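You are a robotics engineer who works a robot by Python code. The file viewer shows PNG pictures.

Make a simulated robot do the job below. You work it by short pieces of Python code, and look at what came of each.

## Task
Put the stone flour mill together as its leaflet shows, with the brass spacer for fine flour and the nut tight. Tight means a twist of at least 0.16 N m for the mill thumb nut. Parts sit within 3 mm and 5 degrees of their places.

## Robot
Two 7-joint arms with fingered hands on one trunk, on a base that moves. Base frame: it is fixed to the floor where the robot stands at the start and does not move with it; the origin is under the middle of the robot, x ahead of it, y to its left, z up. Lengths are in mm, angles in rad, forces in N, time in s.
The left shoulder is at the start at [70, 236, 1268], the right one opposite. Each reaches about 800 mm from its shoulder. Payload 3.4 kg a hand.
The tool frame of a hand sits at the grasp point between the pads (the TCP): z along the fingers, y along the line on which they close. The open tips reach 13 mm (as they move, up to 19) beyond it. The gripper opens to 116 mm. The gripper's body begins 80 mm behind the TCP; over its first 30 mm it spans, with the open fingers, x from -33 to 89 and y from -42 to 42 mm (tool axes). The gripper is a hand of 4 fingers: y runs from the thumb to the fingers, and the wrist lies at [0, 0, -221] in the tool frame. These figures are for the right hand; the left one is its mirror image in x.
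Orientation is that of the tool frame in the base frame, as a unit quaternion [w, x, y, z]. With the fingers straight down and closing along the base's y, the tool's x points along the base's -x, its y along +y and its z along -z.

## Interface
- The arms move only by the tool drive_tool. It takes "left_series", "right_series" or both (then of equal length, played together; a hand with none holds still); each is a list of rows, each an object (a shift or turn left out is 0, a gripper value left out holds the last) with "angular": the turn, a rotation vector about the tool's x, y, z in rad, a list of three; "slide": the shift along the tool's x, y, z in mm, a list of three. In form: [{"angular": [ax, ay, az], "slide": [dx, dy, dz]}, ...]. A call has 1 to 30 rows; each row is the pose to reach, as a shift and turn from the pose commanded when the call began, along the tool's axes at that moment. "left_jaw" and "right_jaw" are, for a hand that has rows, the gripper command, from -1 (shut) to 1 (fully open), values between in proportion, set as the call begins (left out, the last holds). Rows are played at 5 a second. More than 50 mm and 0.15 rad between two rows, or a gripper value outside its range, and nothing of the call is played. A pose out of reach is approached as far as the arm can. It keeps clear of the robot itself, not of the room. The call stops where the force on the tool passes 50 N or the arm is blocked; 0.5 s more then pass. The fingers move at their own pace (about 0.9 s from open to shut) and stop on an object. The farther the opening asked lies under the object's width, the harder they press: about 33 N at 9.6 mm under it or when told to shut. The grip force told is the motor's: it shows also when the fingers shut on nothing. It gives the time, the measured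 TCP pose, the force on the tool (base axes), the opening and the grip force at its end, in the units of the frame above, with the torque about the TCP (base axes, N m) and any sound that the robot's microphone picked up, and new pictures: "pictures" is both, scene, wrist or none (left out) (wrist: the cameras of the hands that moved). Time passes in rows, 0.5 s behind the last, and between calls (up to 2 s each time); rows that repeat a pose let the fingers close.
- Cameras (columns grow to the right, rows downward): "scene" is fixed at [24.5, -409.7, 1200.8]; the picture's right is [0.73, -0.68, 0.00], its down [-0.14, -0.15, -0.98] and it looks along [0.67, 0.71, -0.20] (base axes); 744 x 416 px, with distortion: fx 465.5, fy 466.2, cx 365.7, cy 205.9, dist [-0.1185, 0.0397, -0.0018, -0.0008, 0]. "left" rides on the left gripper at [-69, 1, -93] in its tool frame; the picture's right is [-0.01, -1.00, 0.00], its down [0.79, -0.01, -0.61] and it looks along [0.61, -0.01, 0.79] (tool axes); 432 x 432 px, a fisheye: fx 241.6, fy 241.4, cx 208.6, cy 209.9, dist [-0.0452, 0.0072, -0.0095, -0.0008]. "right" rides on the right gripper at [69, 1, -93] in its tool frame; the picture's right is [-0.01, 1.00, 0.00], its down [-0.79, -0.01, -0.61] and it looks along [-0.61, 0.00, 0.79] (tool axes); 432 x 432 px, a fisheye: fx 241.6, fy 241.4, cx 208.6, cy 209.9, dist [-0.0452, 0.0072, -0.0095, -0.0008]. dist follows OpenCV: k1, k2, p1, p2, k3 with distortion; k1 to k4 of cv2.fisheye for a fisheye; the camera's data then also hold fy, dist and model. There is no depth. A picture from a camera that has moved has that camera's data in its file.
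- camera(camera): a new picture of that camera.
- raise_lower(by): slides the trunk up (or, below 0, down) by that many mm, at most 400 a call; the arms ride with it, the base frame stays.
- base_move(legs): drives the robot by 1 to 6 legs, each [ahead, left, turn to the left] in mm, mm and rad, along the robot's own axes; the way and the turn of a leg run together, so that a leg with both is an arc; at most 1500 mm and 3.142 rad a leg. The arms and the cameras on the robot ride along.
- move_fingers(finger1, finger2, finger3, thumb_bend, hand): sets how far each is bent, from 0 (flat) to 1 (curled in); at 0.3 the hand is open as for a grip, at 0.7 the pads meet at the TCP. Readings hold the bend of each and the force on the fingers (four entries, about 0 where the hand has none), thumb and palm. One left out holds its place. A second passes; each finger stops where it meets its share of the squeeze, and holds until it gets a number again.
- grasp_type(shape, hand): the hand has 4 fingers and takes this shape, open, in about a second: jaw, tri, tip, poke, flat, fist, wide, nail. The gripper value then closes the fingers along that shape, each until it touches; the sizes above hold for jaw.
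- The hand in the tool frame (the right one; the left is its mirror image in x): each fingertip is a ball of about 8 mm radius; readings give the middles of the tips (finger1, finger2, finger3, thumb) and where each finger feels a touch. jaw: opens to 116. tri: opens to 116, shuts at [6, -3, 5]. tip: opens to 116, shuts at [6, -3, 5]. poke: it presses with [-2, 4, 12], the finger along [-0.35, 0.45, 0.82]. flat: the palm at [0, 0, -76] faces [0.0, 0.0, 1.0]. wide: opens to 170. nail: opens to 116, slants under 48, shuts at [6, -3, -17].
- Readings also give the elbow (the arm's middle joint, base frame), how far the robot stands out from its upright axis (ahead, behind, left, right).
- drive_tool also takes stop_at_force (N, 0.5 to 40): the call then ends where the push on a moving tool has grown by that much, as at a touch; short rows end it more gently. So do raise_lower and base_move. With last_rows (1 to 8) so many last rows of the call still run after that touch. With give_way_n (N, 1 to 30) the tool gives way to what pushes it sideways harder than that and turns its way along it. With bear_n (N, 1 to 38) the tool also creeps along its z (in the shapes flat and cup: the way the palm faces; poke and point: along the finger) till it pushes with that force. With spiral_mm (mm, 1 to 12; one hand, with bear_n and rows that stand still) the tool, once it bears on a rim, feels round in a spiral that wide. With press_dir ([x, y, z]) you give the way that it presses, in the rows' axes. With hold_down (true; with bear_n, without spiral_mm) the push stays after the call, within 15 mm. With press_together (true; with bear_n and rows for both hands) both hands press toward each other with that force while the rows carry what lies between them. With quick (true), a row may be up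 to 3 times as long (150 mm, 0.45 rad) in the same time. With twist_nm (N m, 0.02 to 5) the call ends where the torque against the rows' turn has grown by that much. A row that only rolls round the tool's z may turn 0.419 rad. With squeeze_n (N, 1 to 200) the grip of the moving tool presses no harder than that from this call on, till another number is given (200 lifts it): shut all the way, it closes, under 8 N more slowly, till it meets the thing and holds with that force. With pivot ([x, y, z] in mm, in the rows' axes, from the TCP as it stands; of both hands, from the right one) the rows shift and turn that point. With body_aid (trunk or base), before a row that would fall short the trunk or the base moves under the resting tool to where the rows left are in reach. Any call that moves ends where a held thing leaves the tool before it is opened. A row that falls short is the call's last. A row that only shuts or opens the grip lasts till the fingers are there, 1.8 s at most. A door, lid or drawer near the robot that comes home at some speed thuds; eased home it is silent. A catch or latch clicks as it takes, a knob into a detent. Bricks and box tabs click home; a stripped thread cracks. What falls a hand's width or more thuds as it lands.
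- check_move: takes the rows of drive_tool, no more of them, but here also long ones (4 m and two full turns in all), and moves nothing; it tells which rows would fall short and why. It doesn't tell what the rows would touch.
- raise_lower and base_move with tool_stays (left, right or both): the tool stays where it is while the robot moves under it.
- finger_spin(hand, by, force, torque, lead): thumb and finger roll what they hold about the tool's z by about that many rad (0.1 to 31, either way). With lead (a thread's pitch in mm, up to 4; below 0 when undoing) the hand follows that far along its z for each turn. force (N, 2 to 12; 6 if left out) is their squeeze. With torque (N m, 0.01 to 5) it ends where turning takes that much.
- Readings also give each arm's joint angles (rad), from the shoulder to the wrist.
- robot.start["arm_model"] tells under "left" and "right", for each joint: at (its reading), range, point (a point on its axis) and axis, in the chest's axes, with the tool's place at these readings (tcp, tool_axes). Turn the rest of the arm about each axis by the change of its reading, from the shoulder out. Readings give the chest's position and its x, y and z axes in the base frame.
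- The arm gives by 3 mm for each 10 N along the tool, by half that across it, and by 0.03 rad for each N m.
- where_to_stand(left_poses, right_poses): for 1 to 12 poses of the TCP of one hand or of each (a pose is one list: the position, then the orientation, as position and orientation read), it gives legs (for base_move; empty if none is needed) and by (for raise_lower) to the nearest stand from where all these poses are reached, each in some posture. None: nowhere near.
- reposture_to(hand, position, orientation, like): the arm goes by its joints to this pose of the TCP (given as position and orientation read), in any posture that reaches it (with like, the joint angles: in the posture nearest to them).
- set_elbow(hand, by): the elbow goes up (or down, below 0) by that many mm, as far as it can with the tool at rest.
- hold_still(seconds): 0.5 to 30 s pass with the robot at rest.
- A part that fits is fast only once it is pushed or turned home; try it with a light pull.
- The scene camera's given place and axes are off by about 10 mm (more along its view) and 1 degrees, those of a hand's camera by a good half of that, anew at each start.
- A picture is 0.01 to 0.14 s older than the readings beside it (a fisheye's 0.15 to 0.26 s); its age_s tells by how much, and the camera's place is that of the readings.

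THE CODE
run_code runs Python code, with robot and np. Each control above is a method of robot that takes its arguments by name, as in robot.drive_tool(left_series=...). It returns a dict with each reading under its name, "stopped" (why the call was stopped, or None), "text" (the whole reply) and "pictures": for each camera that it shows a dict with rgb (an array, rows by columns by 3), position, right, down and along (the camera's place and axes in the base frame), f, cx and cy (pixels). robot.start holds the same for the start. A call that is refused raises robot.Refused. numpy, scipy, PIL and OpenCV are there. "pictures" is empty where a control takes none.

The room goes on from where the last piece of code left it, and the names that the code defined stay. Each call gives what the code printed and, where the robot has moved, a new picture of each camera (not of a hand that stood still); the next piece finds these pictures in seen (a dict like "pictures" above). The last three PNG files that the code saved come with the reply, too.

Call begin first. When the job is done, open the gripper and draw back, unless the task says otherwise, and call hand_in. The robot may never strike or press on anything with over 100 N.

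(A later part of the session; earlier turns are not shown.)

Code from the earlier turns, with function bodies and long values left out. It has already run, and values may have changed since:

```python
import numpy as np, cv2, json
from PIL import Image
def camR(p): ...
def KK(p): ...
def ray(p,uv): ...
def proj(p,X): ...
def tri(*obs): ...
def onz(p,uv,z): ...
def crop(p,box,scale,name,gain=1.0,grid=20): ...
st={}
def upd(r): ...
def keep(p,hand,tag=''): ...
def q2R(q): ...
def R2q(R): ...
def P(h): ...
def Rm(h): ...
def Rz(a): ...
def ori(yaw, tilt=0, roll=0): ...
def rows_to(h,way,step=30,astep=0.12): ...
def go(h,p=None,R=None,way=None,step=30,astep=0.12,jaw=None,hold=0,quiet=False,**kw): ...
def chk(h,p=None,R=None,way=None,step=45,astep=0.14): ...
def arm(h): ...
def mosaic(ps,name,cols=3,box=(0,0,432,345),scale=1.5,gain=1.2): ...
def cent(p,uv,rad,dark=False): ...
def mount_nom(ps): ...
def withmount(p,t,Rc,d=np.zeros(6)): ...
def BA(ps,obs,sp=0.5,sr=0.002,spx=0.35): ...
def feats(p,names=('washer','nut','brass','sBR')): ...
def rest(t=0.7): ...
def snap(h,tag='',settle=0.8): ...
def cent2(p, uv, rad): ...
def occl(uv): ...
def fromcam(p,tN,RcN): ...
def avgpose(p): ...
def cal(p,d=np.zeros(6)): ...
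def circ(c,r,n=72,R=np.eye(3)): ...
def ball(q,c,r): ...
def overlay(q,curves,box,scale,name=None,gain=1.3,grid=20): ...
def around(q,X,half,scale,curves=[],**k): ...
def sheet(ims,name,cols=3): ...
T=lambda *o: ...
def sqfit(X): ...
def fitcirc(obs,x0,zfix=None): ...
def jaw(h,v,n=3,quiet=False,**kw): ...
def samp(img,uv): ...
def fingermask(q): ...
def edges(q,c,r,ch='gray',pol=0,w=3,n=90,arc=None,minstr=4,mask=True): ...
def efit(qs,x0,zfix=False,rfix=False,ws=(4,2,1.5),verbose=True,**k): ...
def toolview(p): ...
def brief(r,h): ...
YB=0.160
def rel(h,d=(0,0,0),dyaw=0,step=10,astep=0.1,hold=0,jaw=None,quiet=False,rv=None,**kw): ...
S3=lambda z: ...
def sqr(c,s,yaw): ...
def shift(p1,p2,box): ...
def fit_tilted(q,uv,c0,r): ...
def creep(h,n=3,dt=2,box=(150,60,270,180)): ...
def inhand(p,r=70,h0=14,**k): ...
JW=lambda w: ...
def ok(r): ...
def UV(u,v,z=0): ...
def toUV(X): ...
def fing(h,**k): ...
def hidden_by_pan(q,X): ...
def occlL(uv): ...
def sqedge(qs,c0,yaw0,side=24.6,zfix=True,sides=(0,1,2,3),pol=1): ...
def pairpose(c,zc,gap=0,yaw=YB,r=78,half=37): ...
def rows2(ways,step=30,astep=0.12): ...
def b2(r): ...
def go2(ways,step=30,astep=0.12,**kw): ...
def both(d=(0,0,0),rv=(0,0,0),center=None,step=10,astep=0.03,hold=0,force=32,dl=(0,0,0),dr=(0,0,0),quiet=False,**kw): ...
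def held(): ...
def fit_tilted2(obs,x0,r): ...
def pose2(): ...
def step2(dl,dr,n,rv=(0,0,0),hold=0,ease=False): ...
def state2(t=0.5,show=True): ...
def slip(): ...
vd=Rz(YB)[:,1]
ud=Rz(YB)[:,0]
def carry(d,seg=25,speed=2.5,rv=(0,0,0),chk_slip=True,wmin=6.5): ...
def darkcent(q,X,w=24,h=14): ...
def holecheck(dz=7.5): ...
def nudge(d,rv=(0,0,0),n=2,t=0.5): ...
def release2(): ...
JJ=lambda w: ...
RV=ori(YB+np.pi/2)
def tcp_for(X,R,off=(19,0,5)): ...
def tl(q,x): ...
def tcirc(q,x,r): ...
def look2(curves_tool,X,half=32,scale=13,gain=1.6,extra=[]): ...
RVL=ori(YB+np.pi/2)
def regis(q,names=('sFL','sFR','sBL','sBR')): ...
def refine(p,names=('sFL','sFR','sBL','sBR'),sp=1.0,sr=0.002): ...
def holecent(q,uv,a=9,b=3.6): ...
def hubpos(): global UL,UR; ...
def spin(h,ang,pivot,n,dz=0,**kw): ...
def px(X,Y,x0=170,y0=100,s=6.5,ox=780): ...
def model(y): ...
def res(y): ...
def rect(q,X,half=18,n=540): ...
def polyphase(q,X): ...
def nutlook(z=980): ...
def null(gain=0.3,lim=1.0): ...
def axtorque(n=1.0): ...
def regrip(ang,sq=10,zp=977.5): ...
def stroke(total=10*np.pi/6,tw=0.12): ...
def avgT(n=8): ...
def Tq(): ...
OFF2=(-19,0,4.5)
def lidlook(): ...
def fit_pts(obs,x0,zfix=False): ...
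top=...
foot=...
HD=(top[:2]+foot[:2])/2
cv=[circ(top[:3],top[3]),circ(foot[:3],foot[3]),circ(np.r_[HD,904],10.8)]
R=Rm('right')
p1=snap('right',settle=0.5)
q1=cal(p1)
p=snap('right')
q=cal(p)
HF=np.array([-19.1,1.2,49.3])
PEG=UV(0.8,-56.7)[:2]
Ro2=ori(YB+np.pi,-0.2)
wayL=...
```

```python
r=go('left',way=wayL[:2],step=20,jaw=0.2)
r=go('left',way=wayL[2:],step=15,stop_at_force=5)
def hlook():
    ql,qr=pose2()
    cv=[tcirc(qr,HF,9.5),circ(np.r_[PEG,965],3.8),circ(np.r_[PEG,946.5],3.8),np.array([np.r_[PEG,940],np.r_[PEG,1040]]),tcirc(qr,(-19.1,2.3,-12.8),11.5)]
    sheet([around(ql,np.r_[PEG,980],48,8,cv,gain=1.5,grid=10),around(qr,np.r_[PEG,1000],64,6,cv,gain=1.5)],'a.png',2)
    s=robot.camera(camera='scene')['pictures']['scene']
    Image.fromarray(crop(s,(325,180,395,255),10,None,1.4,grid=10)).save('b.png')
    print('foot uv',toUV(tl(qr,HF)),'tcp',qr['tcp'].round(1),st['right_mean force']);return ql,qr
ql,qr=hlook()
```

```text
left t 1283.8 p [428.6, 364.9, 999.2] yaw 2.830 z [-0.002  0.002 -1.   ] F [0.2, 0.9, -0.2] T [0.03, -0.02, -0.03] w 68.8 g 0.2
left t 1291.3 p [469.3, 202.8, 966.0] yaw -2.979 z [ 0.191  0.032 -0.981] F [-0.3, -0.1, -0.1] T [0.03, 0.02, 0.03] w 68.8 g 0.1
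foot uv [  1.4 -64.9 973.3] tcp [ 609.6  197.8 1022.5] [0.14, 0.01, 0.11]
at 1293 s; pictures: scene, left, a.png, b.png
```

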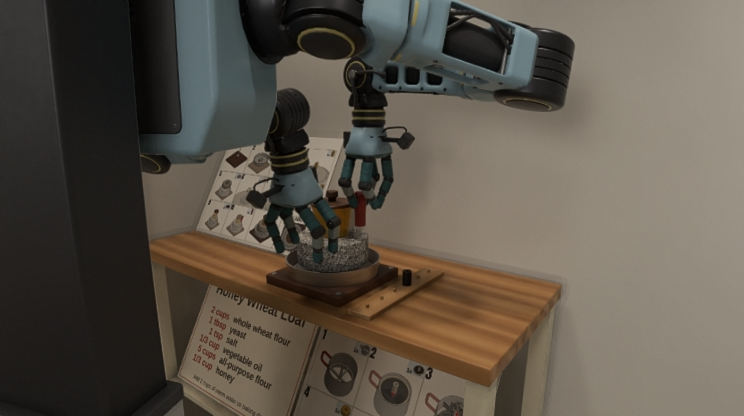

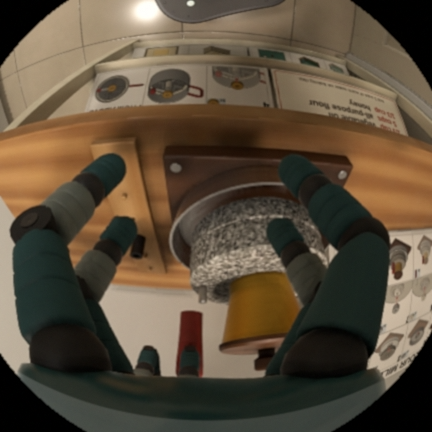

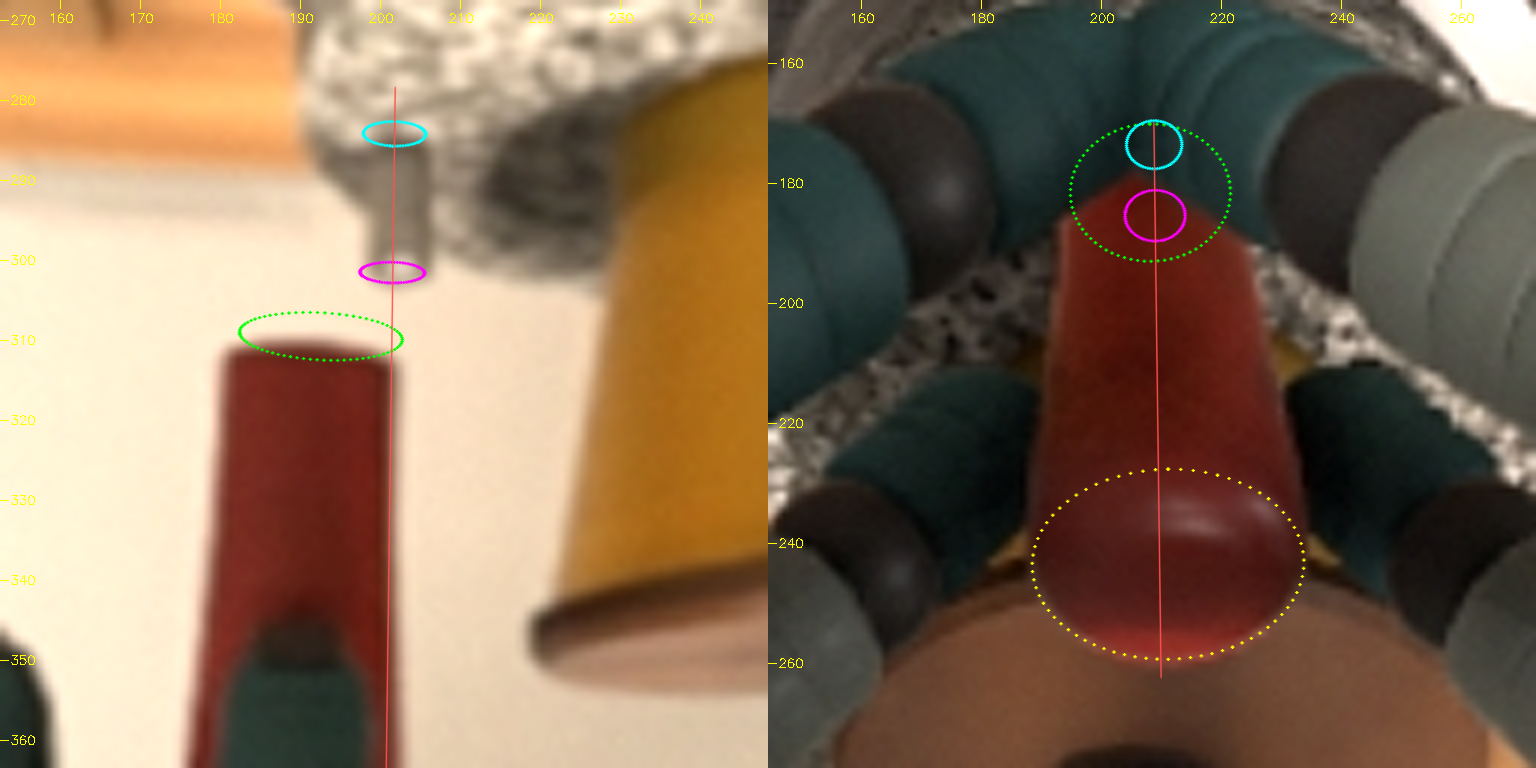

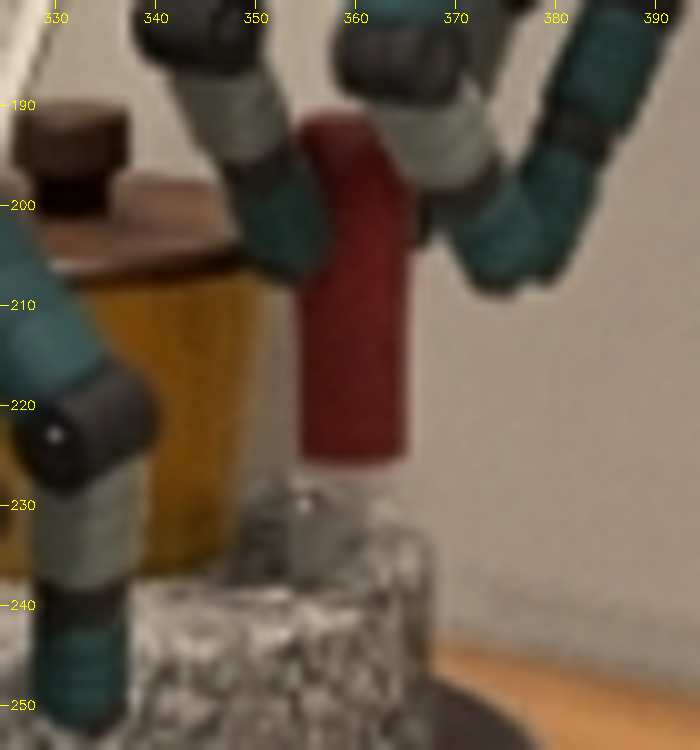

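```python
HF=np.array([-18.0,1.2,47.0])
r=rel('right',10.2*vd-0.4*ud+[0,0,-2],step=2,stop_at_force=3)
r=rel('right',[0,0,-5.5],step=1.5,stop_at_force=2.5)
ql,qr=hlook()
```

```text
right t 1296.5 p [608.1, 206.9, 1021.0] yaw 1.729 z [-0.001  0.008 -1.   ] F [-0.9, 1.0, -0.6] T [-0.01, -0.04, 0.03] w 7.6 g 14.0
right t 1297.7 p [608.3, 207.8, 1015.4] yaw 1.729 z [-0.001  0.008 -1.   ] F [0.2, 0.0, 0.3] T [0.02, 0.0, -0.03] w 7.6 g 14.0
foot uv [  1.7 -56.1 968.1] tcp [ 608.3  207.7 1015. ] [-0.28, 0.13, 0.06]
at 1299 s; pictures: scene, right, a.png, b.png
```

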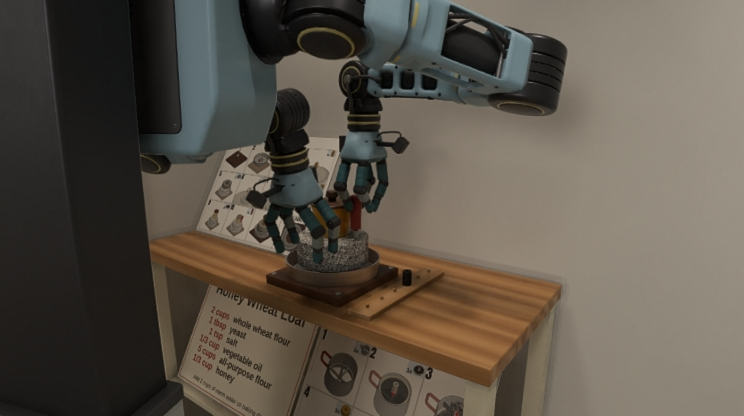

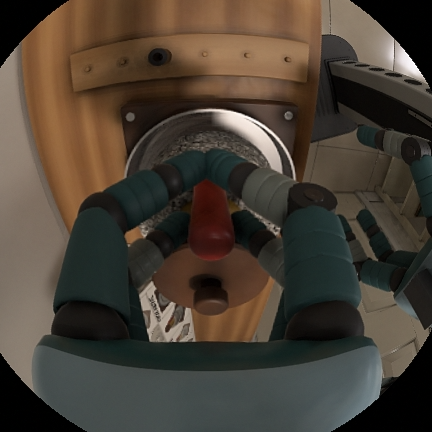

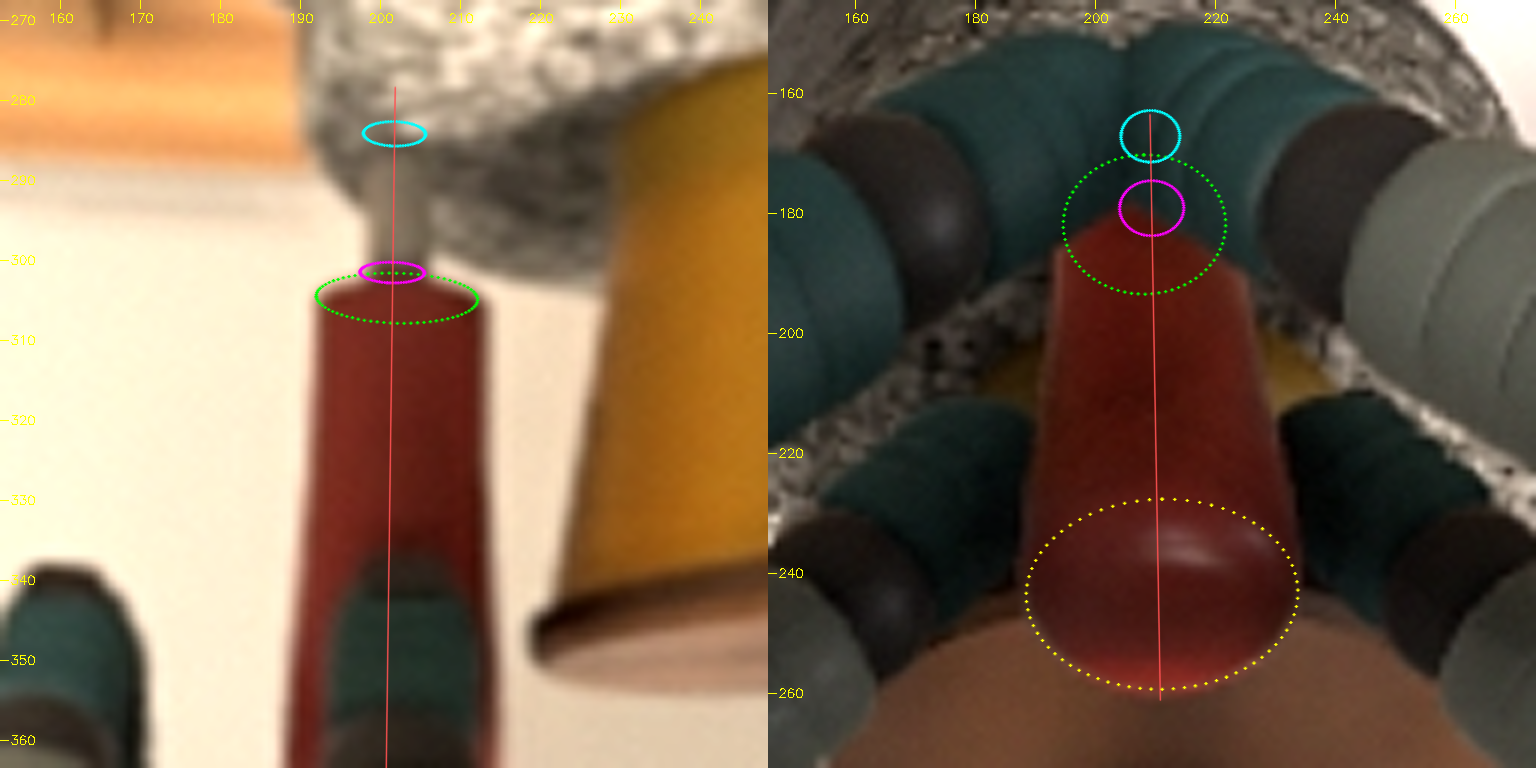

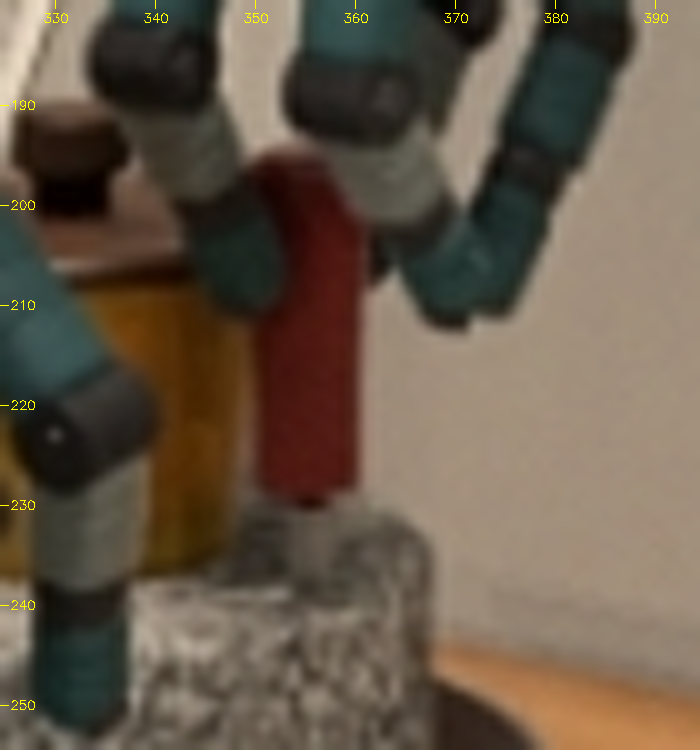

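```python
r=rel('right',-0.3*vd-0.4*ud+[0,0,-12],step=0.8,stop_at_force=2.5)
ql,qr=hlook()
print(st['right_finger forces'],st['right_touch'])
```

```text
right t 1305.0 p [606.5, 208.0, 1002.9] yaw 1.729 z [-0.001  0.008 -1.   ] F [0.5, 0.3, -0.4] T [0.04, 0.0, -0.01] w 7.6 g 14.0
foot uv [  1.  -55.8 956.2] tcp [ 607.6  207.9 1003.1] [0.27, 0.17, -0.05]
[0.1, 12.3, 12.3, 0.1, 0.1, 0.1] [None, [-17.9, 13.6, 3.7], [-18.3, -10.4, 4.2], None]
at 1307 s; pictures: scene, right, a.png, b.png
```

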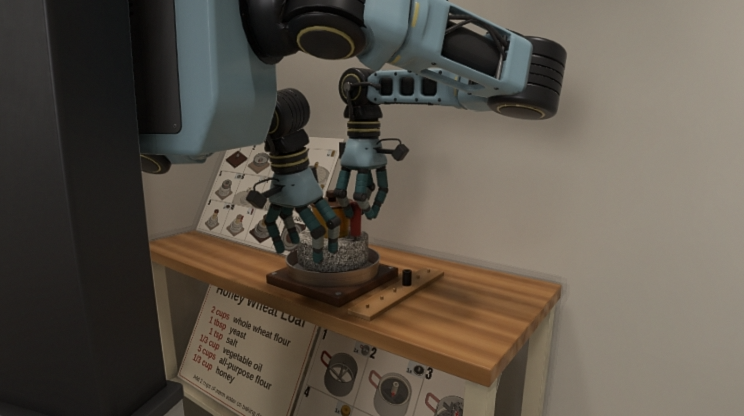

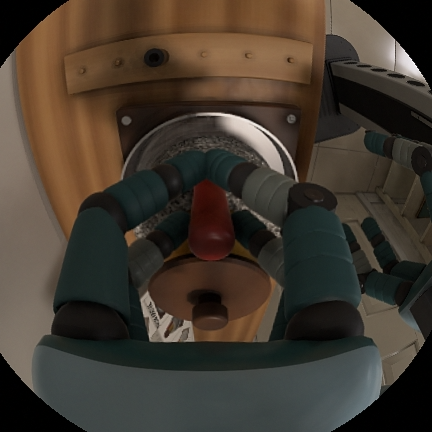

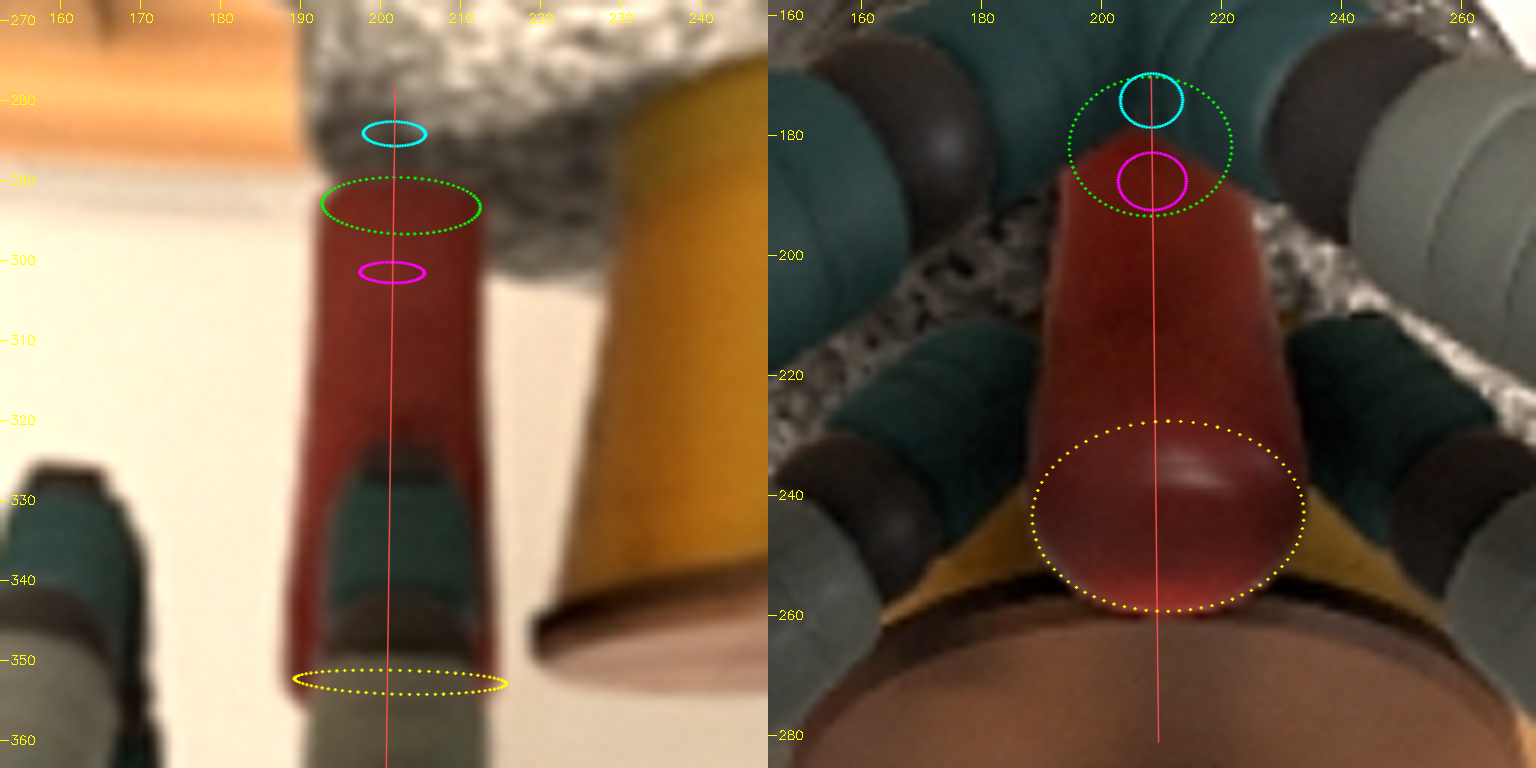

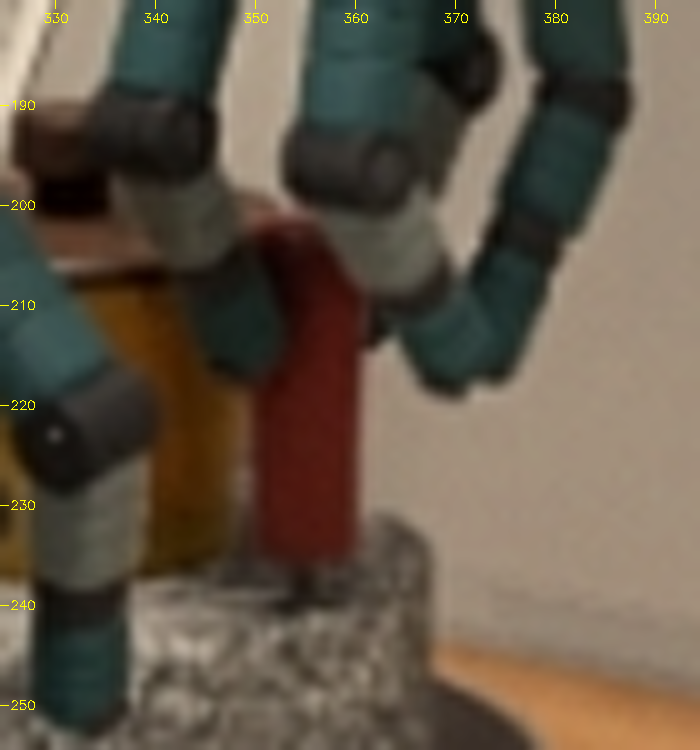

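```python
r=rel('right',-0.2*vd+[0,0,-13],step=0.8,stop_at_force=3)
rest(0.6);print(st['right_mean force'])
for i in range(3):
    if st['right_mean force'][2]>2.0: break
    r=rel('right',[0,0,-0.8],step=0.4,hold=3)
ql,qr=hlook()
print(st['right_finger forces'],st['right_touch'])
```

```text
right t 1312.3 p [607.5, 206.8, 994.4] yaw 1.732 z [-0.001  0.011 -1.   ] F [0.4, 0.8, 0.3] T [0.01, 0.01, -0.04] w 7.6 g 14.2
   >> heard: snap
   >> stopped in row 15 (right hand): the force on the tool changed by as much as was asked; the commanded pose now lies on the row's line, as far along as the tool got
[1.41, 2.01, 0.36]
right t 1314.1 p [607.4, 206.9, 994.0] yaw 1.732 z [-0.001  0.011 -1.   ] F [0.87, 1.48, 3.36] T [0.08, -0.01, -0.03] w 7.6 g 14.6
foot uv [  0.7 -56.8 947.2] tcp [607.6 206.7 993.9] [0.6, 1.58, 4.05]
[0.1, 12.8, 13.5, 0.0, 0.0, 0.0] [None, [-17.9, 14.6, 4.4], [-18.2, -10.8, 4.3], None]
at 1316 s; pictures: scene, right, a.png, b.png
```

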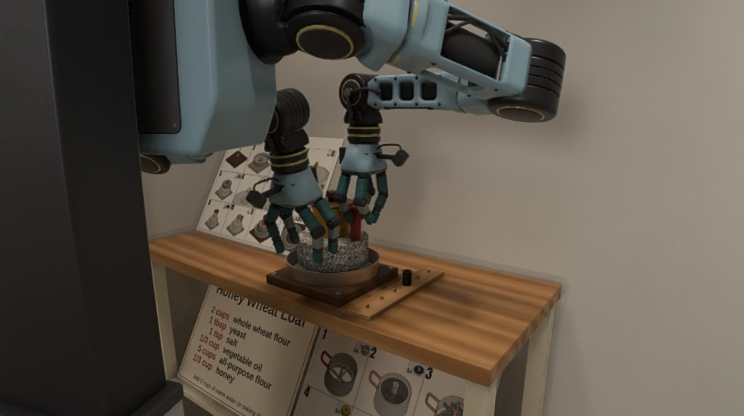

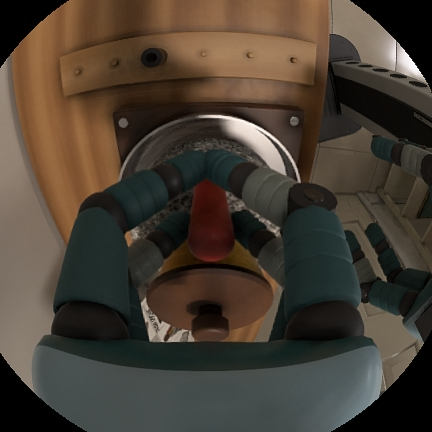

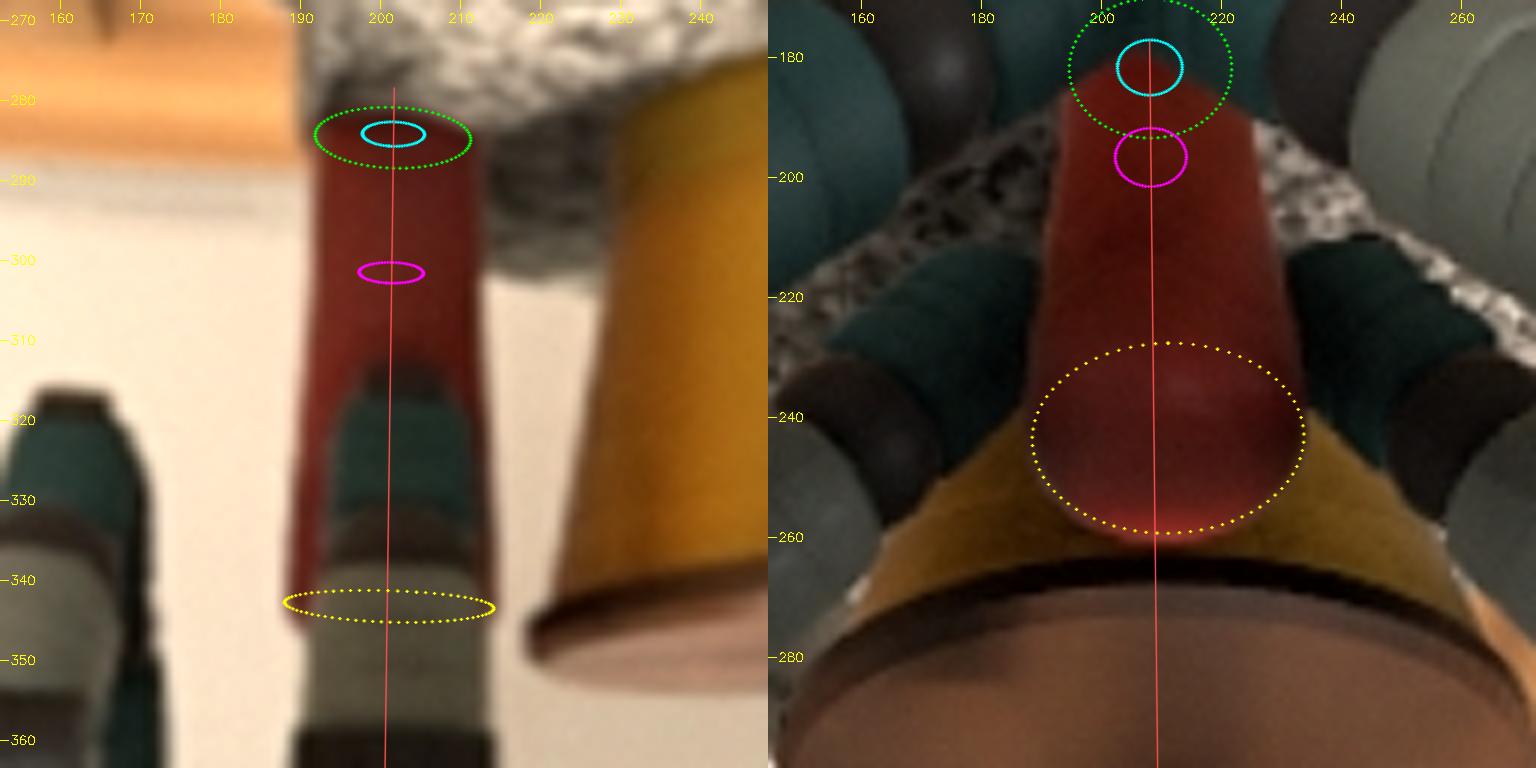

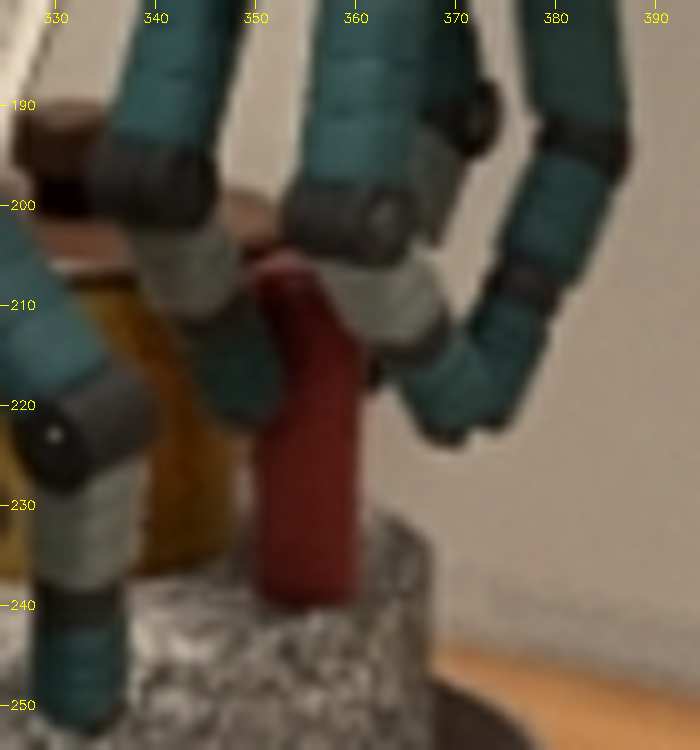

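```python
for i in range(5):
    r=rel('right',[0.05,0.15,0.8],step=0.4,hold=3)
    if st['right_mean force'][2]<-1.5: break
for i in range(5):
    r=rel('right',[0,0,-0.8],step=0.4,hold=3)
    if st['right_mean force'][2]>1.0: break
r=jaw('right',JJ(42),n=4,squeeze_n=200)
r=rel('right',-25*vd+[0,0,6],step=3,stop_at_force=3)
r=rel('right',-20*vd+[0,0,60],step=8,stop_at_force=4)
ql,qr=pose2()
cv=[circ(np.r_[PEG,946.5],10),circ(np.r_[PEG,1007],11.5),np.array([np.r_[PEG,940],np.r_[PEG,1040]])]
sheet([around(ql,np.r_[PEG,980],56,7,cv,gain=1.5,grid=10),around(qr,np.r_[PEG,990],78,5,cv,gain=1.5)[:784,:784] if False else cv2.resize(around(qr,np.r_[PEG,990],78,5,cv,gain=1.5),(784,784))],'a.png',2)
```

```text
right t 1319.0 p [607.5, 206.9, 994.2] yaw 1.732 z [-0.001  0.011 -1.   ] F [0.53, 1.24, 2.5] T [0.05, 0.06, -0.03] w 7.6 g 13.5
right t 1320.3 p [607.5, 206.9, 994.5] yaw 1.732 z [-0.001  0.008 -1.   ] F [0.38, 1.3, -0.11] T [0.01, -0.01, -0.04] w 7.6 g 14.5
right t 1321.6 p [607.5, 207.0, 994.9] yaw 1.732 z [ 0.001  0.007 -1.   ] F [-0.45, 1.96, -3.02] T [-0.04, -0.03, 0.02] w 7.6 g 13.9
right t 1322.7 p [607.6, 207.0, 994.7] yaw 1.732 z [ 0.001  0.01  -1.   ] F [-0.32, 1.51, -1.67] T [0.01, 0.03, -0.03] w 7.6 g 14.1
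right t 1323.9 p [607.6, 206.9, 994.3] yaw 1.731 z [ 0.001  0.01  -1.   ] F [-0.01, 1.17, 1.33] T [0.01, 0.03, -0.02] w 7.6 g 14.0
right t 1325.5 p [607.7, 206.6, 994.0] yaw 1.731 z [ 0.001  0.007 -1.   ] F [0.05, 0.57, 0.23] T [-0.03, -0.01, 0.03] w 41.6 g 0.1
   tips [[18.2, 29.3, 4.9], [-19.0, 28.7, 4.8], [-18.5, -28.7, 5.0], [17.6, -28.4, 5.4]] ff [0.0, 0.1, 0.0, 0.1, 0.0, 0.0] bend [0.56, 0.56, 0.55, 0.56]
right t 1327.7 p [611.5, 183.6, 1000.5] yaw 1.732 z [ 0.003  0.01  -1.   ] F [0.6, -0.3, -0.3] T [-0.02, -0.01, 0.0] w 41.6 g 0.1
right t 1330.9 p [613.5, 163.5, 1059.2] yaw 1.731 z [ 0.001  0.007 -1.   ] F [-0.3, -0.4, 0.1] T [0.0, -0.04, 0.0] w 41.6 g 0.0
at 1332 s; pictures: scene, right, a.png
```

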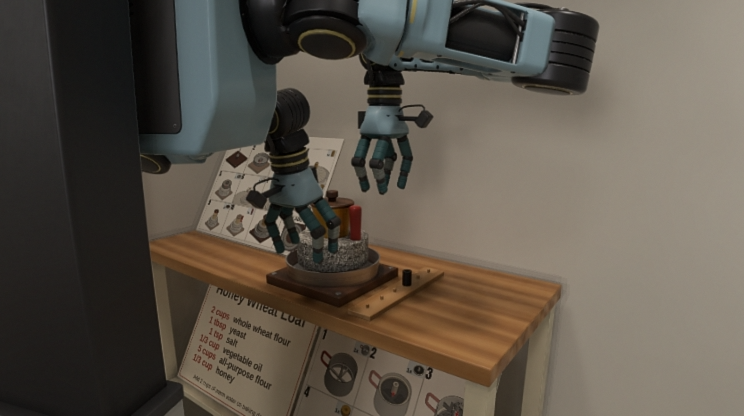

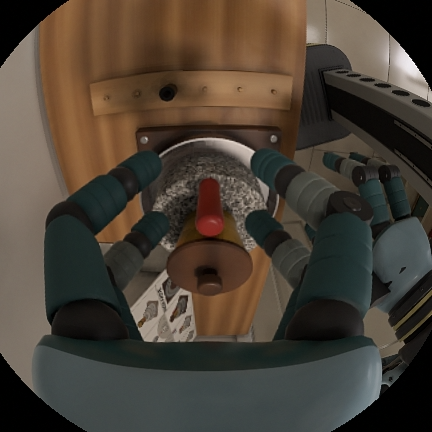

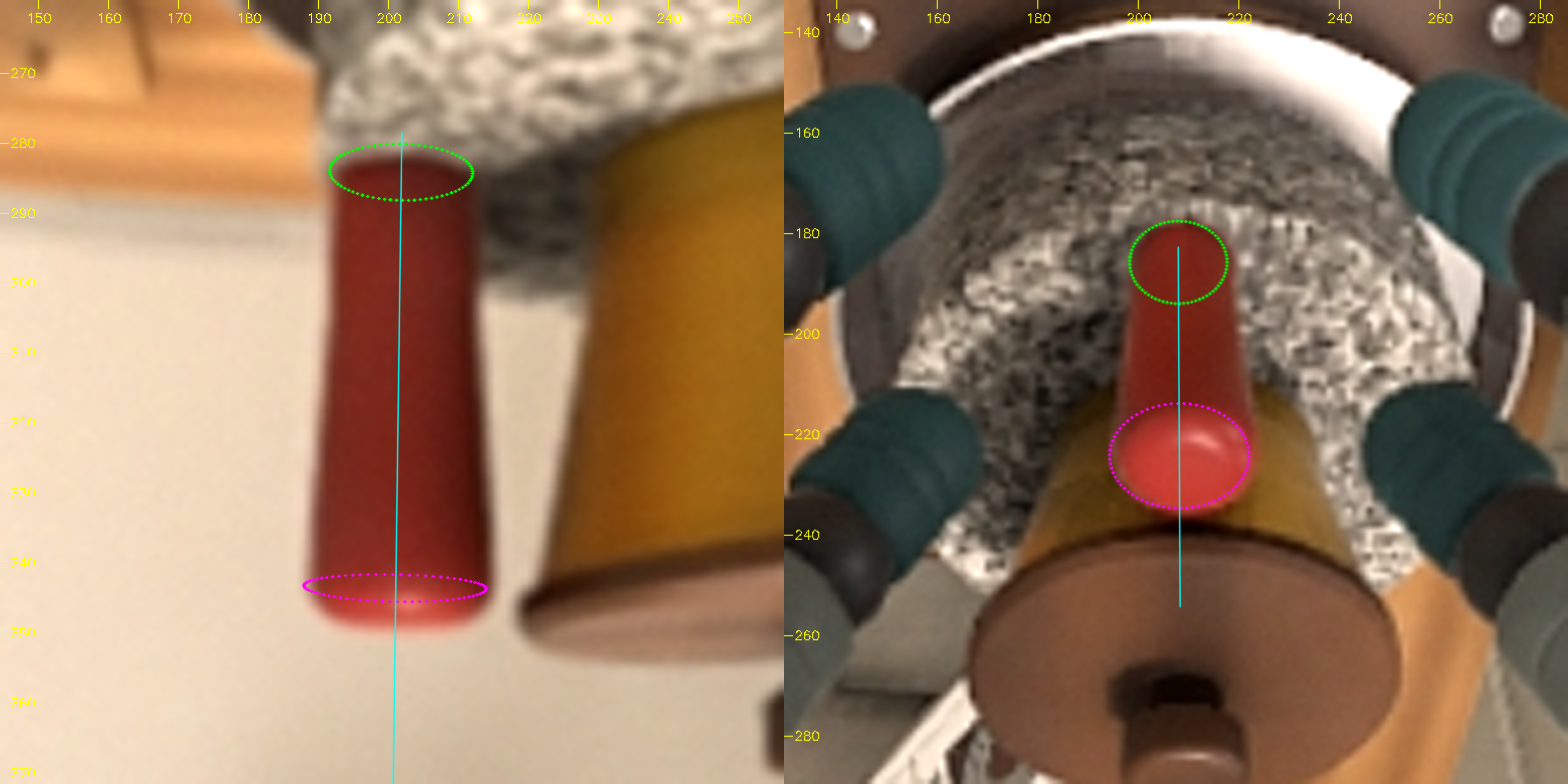

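```python
r=go('left',way=wayL[2::-1][:2],step=15,stop_at_force=5)
r=go('left',way=[wayL[0],(UV(-70,290,1080),RVL)],step=20,jaw=1)
b=np.radians(-125)
Rq=ori(YB+np.pi+b,0.6);dq=np.cos(b)*ud+np.sin(b)*vd
wayR=[(S3(1040)+170*dq,ori(YB+np.pi+b,0.2)),(S3(945)+135*dq,Rq)]
c_=chk('right',way=wayR)
r=go('right',way=wayR,step=15,jaw=1,stop_at_force=5)
p=snap('right');q=refine(p);print(toUV(q['position']))
cv=[circ(S3(946.5),30.7),circ(S3(946.5),70),circ(np.r_[PEG,946.5],10),circ(S3(1006.5),40)]
A=around(q,S3(955),100,4,cv,gain=1.4);B=around(q,S3(955),100,4,[],gain=1.4)
sheet([np.rot90(A,2),np.rot90(B,2)],'a.png',2)
Image.fromarray(np.rot90(around(q,S3(948)+20*dq,50,12,[],gain=1.6,grid=0),2).copy()).save('b.png');qlow=q
```

```text
left t 1339.0 p [426.1, 367.3, 1000.1] yaw 2.832 z [ 0.002 -0.    -1.   ] F [0.7, 0.6, 0.5] T [0.02, 0.02, 0.01] w 68.8 g 0.1
left t 1341.9 p [479.6, 555.7, 1079.9] yaw 1.727 z [-0.001 -0.007 -1.   ] F [-0.1, -0.9, 0.1] T [0.03, 0.0, -0.01] w 115.6 g 0.0
right hand would fall short: row 3, 4, 5, 6, 7, 8 (row 3: joint 4 at its end (1 is at the shoulder); short by 9.0 mm and 0.052 rad; the last pose is in reach with the trunk moved by 50.0 mm; with body_aid the robot looks for a place from which the rows are in reach)
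right fingertips at the last pose, as now bent (base frame): [[504.0, 159.0, 930.0], [518.0, 187.0, 952.0], [570.0, 162.0, 952.0], [556.0, 134.0, 931.0]]
right t 1345.1 p [565.3, 145.3, 1049.5] yaw 1.408 z [ 0.034  0.102 -0.994] F [0.7, 0.4, -0.5] T [0.02, -0.03, 0.0] w 116.1 g 0.0
   >> right hand out of reach, approached as far as the arm can: row 4 (row 4: joint 4 at its end (1 is at the shoulder); short by 6.0 mm and 0.035 rad)
[ -76.1 -202.6 1140.7]
at 1346 s; pictures: scene, right, left, a.png, b.png
```

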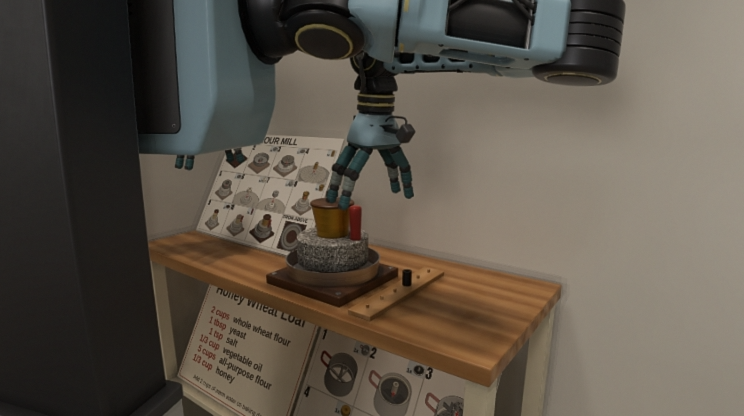

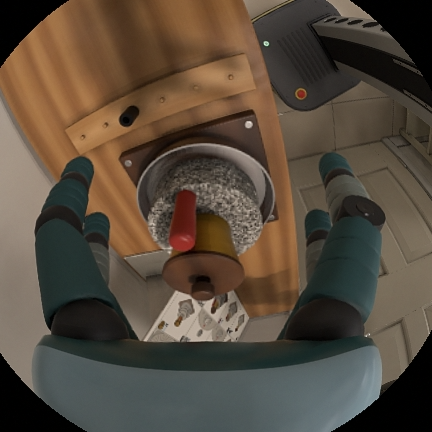

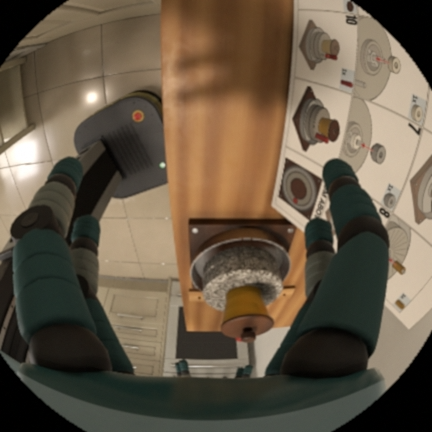

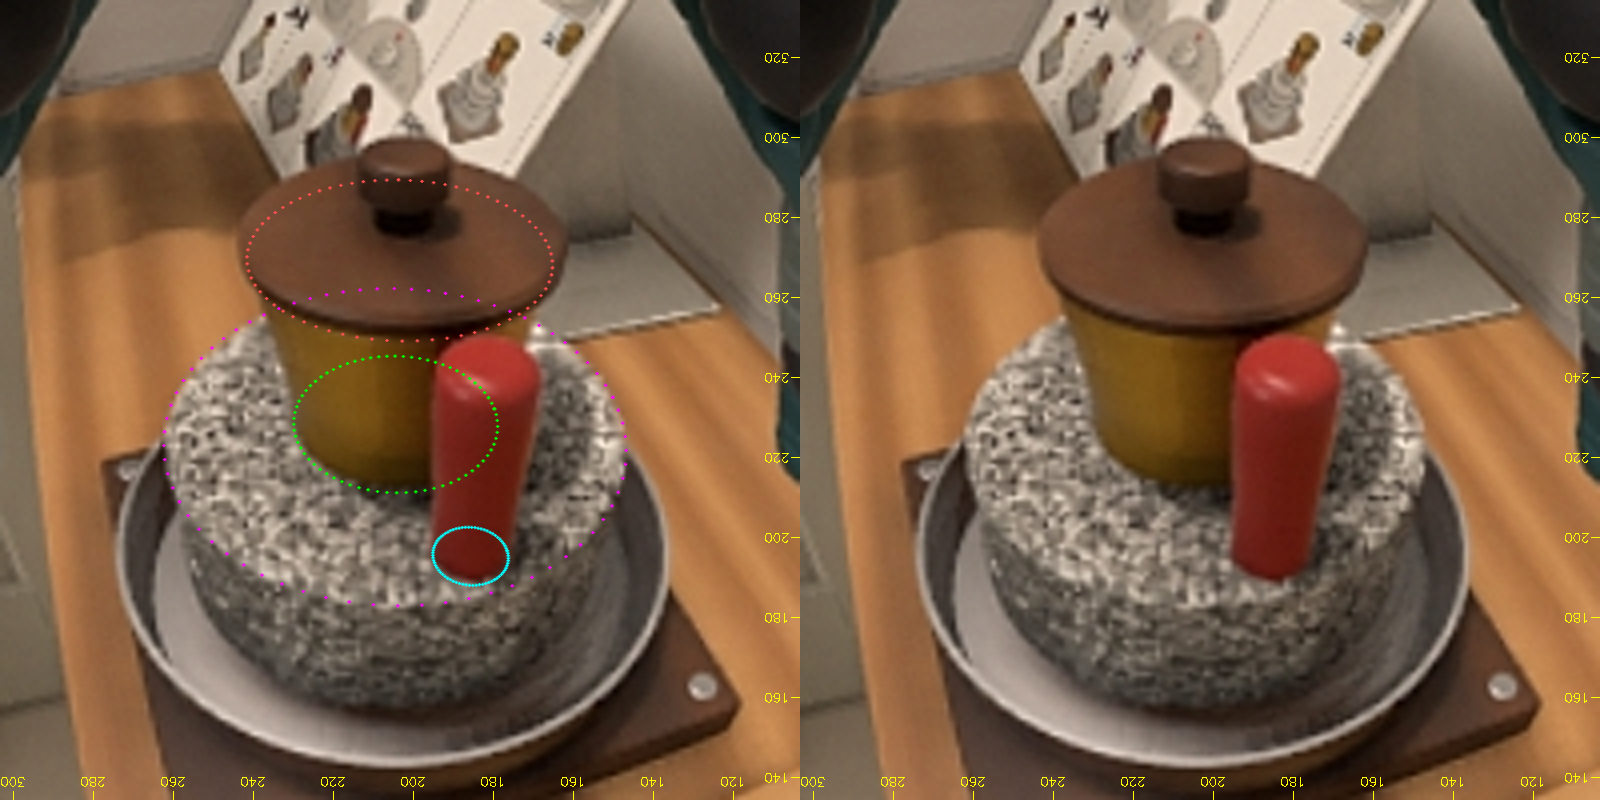

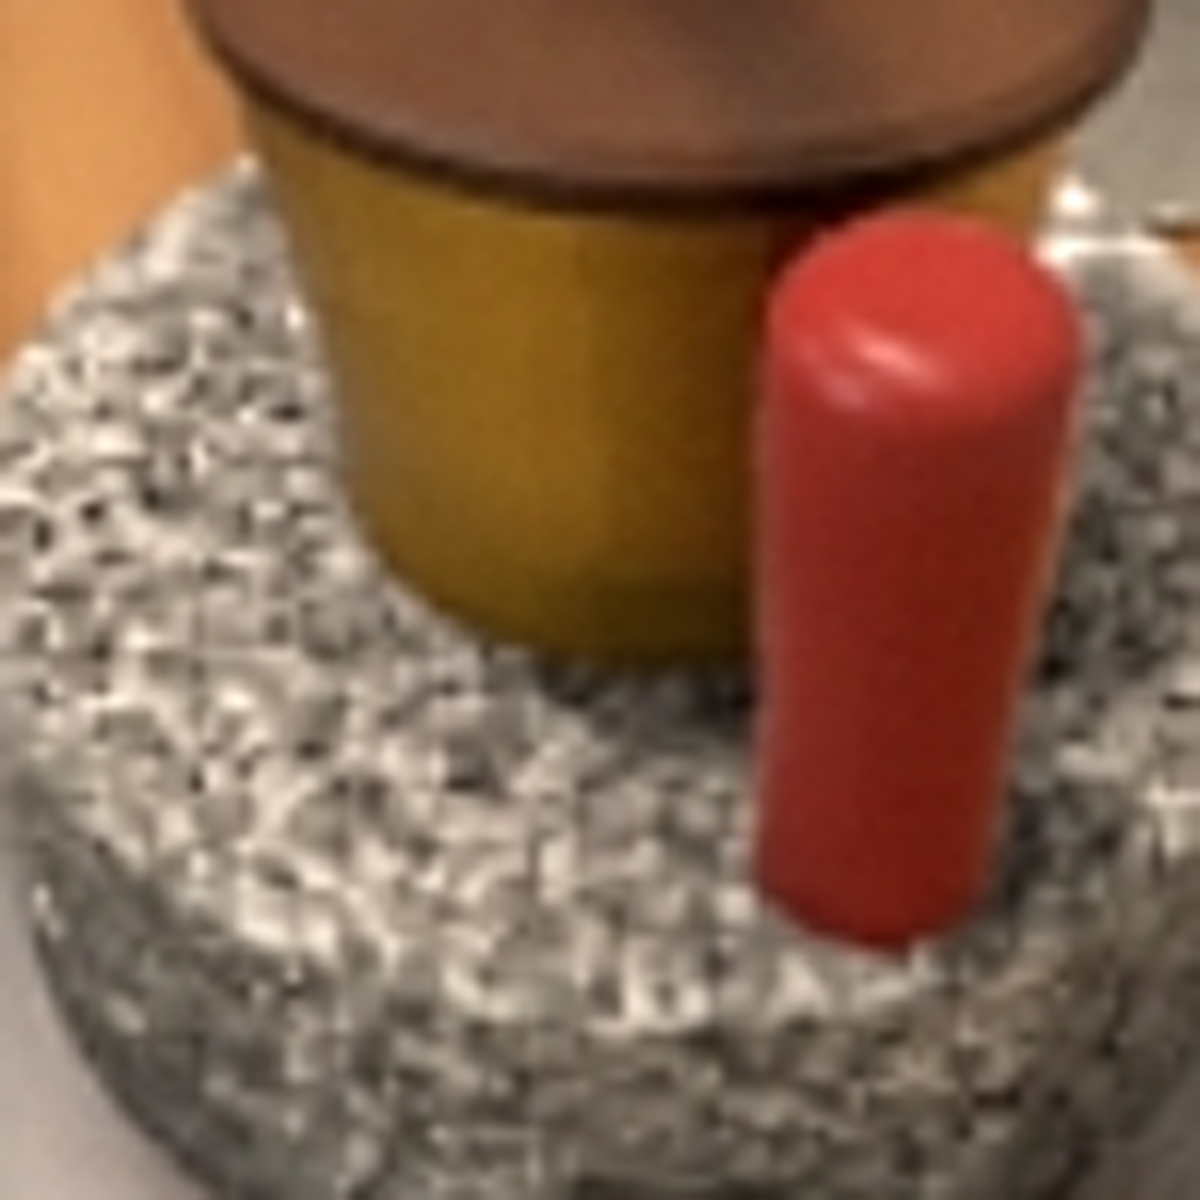

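```python
b=np.radians(-62)
Rq=ori(YB+np.pi+b,0.55);dq=np.cos(b)*ud+np.sin(b)*vd
wayR=[(UV(20,-170,1050),RV),(S3(1000)+160*dq,ori(YB+np.pi+b,0.3)),(S3(940)+140*dq,Rq)]
c_=chk('right',way=wayR)
if 'every row is in reach' in c_['text']:
    r=go('right',way=wayR,step=15,jaw=1,stop_at_force=5)
    p=snap('right');q=refine(p);print(toUV(q['position']))
    cv=[circ(S3(946.5),30.7),circ(S3(946.5),70),circ(np.r_[PEG,946.5],10),circ(S3(1006.5),40)]
    A=around(q,S3(955),100,4,cv,gain=1.4,grid=0);B=around(q,S3(955),100,4,[],gain=1.4,grid=0)
    sheet([np.rot90(A,2),np.rot90(B,2)],'a.png',2)
    Image.fromarray(np.rot90(around(q,S3(948)+20*dq,55,10,[],gain=1.6,grid=0),2).copy()).save('b.png');qlow=q
```

```text
every row is in reach
right fingertips at the last pose, as now bent (base frame): [[634.0, 118.0, 926.0], [615.0, 144.0, 946.0], [720.0, 223.0, 945.0], [739.0, 198.0, 926.0]]
right t 1355.4 p [677.5, 167.9, 940.1] yaw 2.219 z [-0.315  0.413 -0.855] F [-1.4, -0.2, -0.3] T [0.04, -0.02, 0.0] w 116.1 g 0.0
[ 116.5 -220.5  989.9]
at 1356 s; pictures: scene, right, a.png, b.png
```

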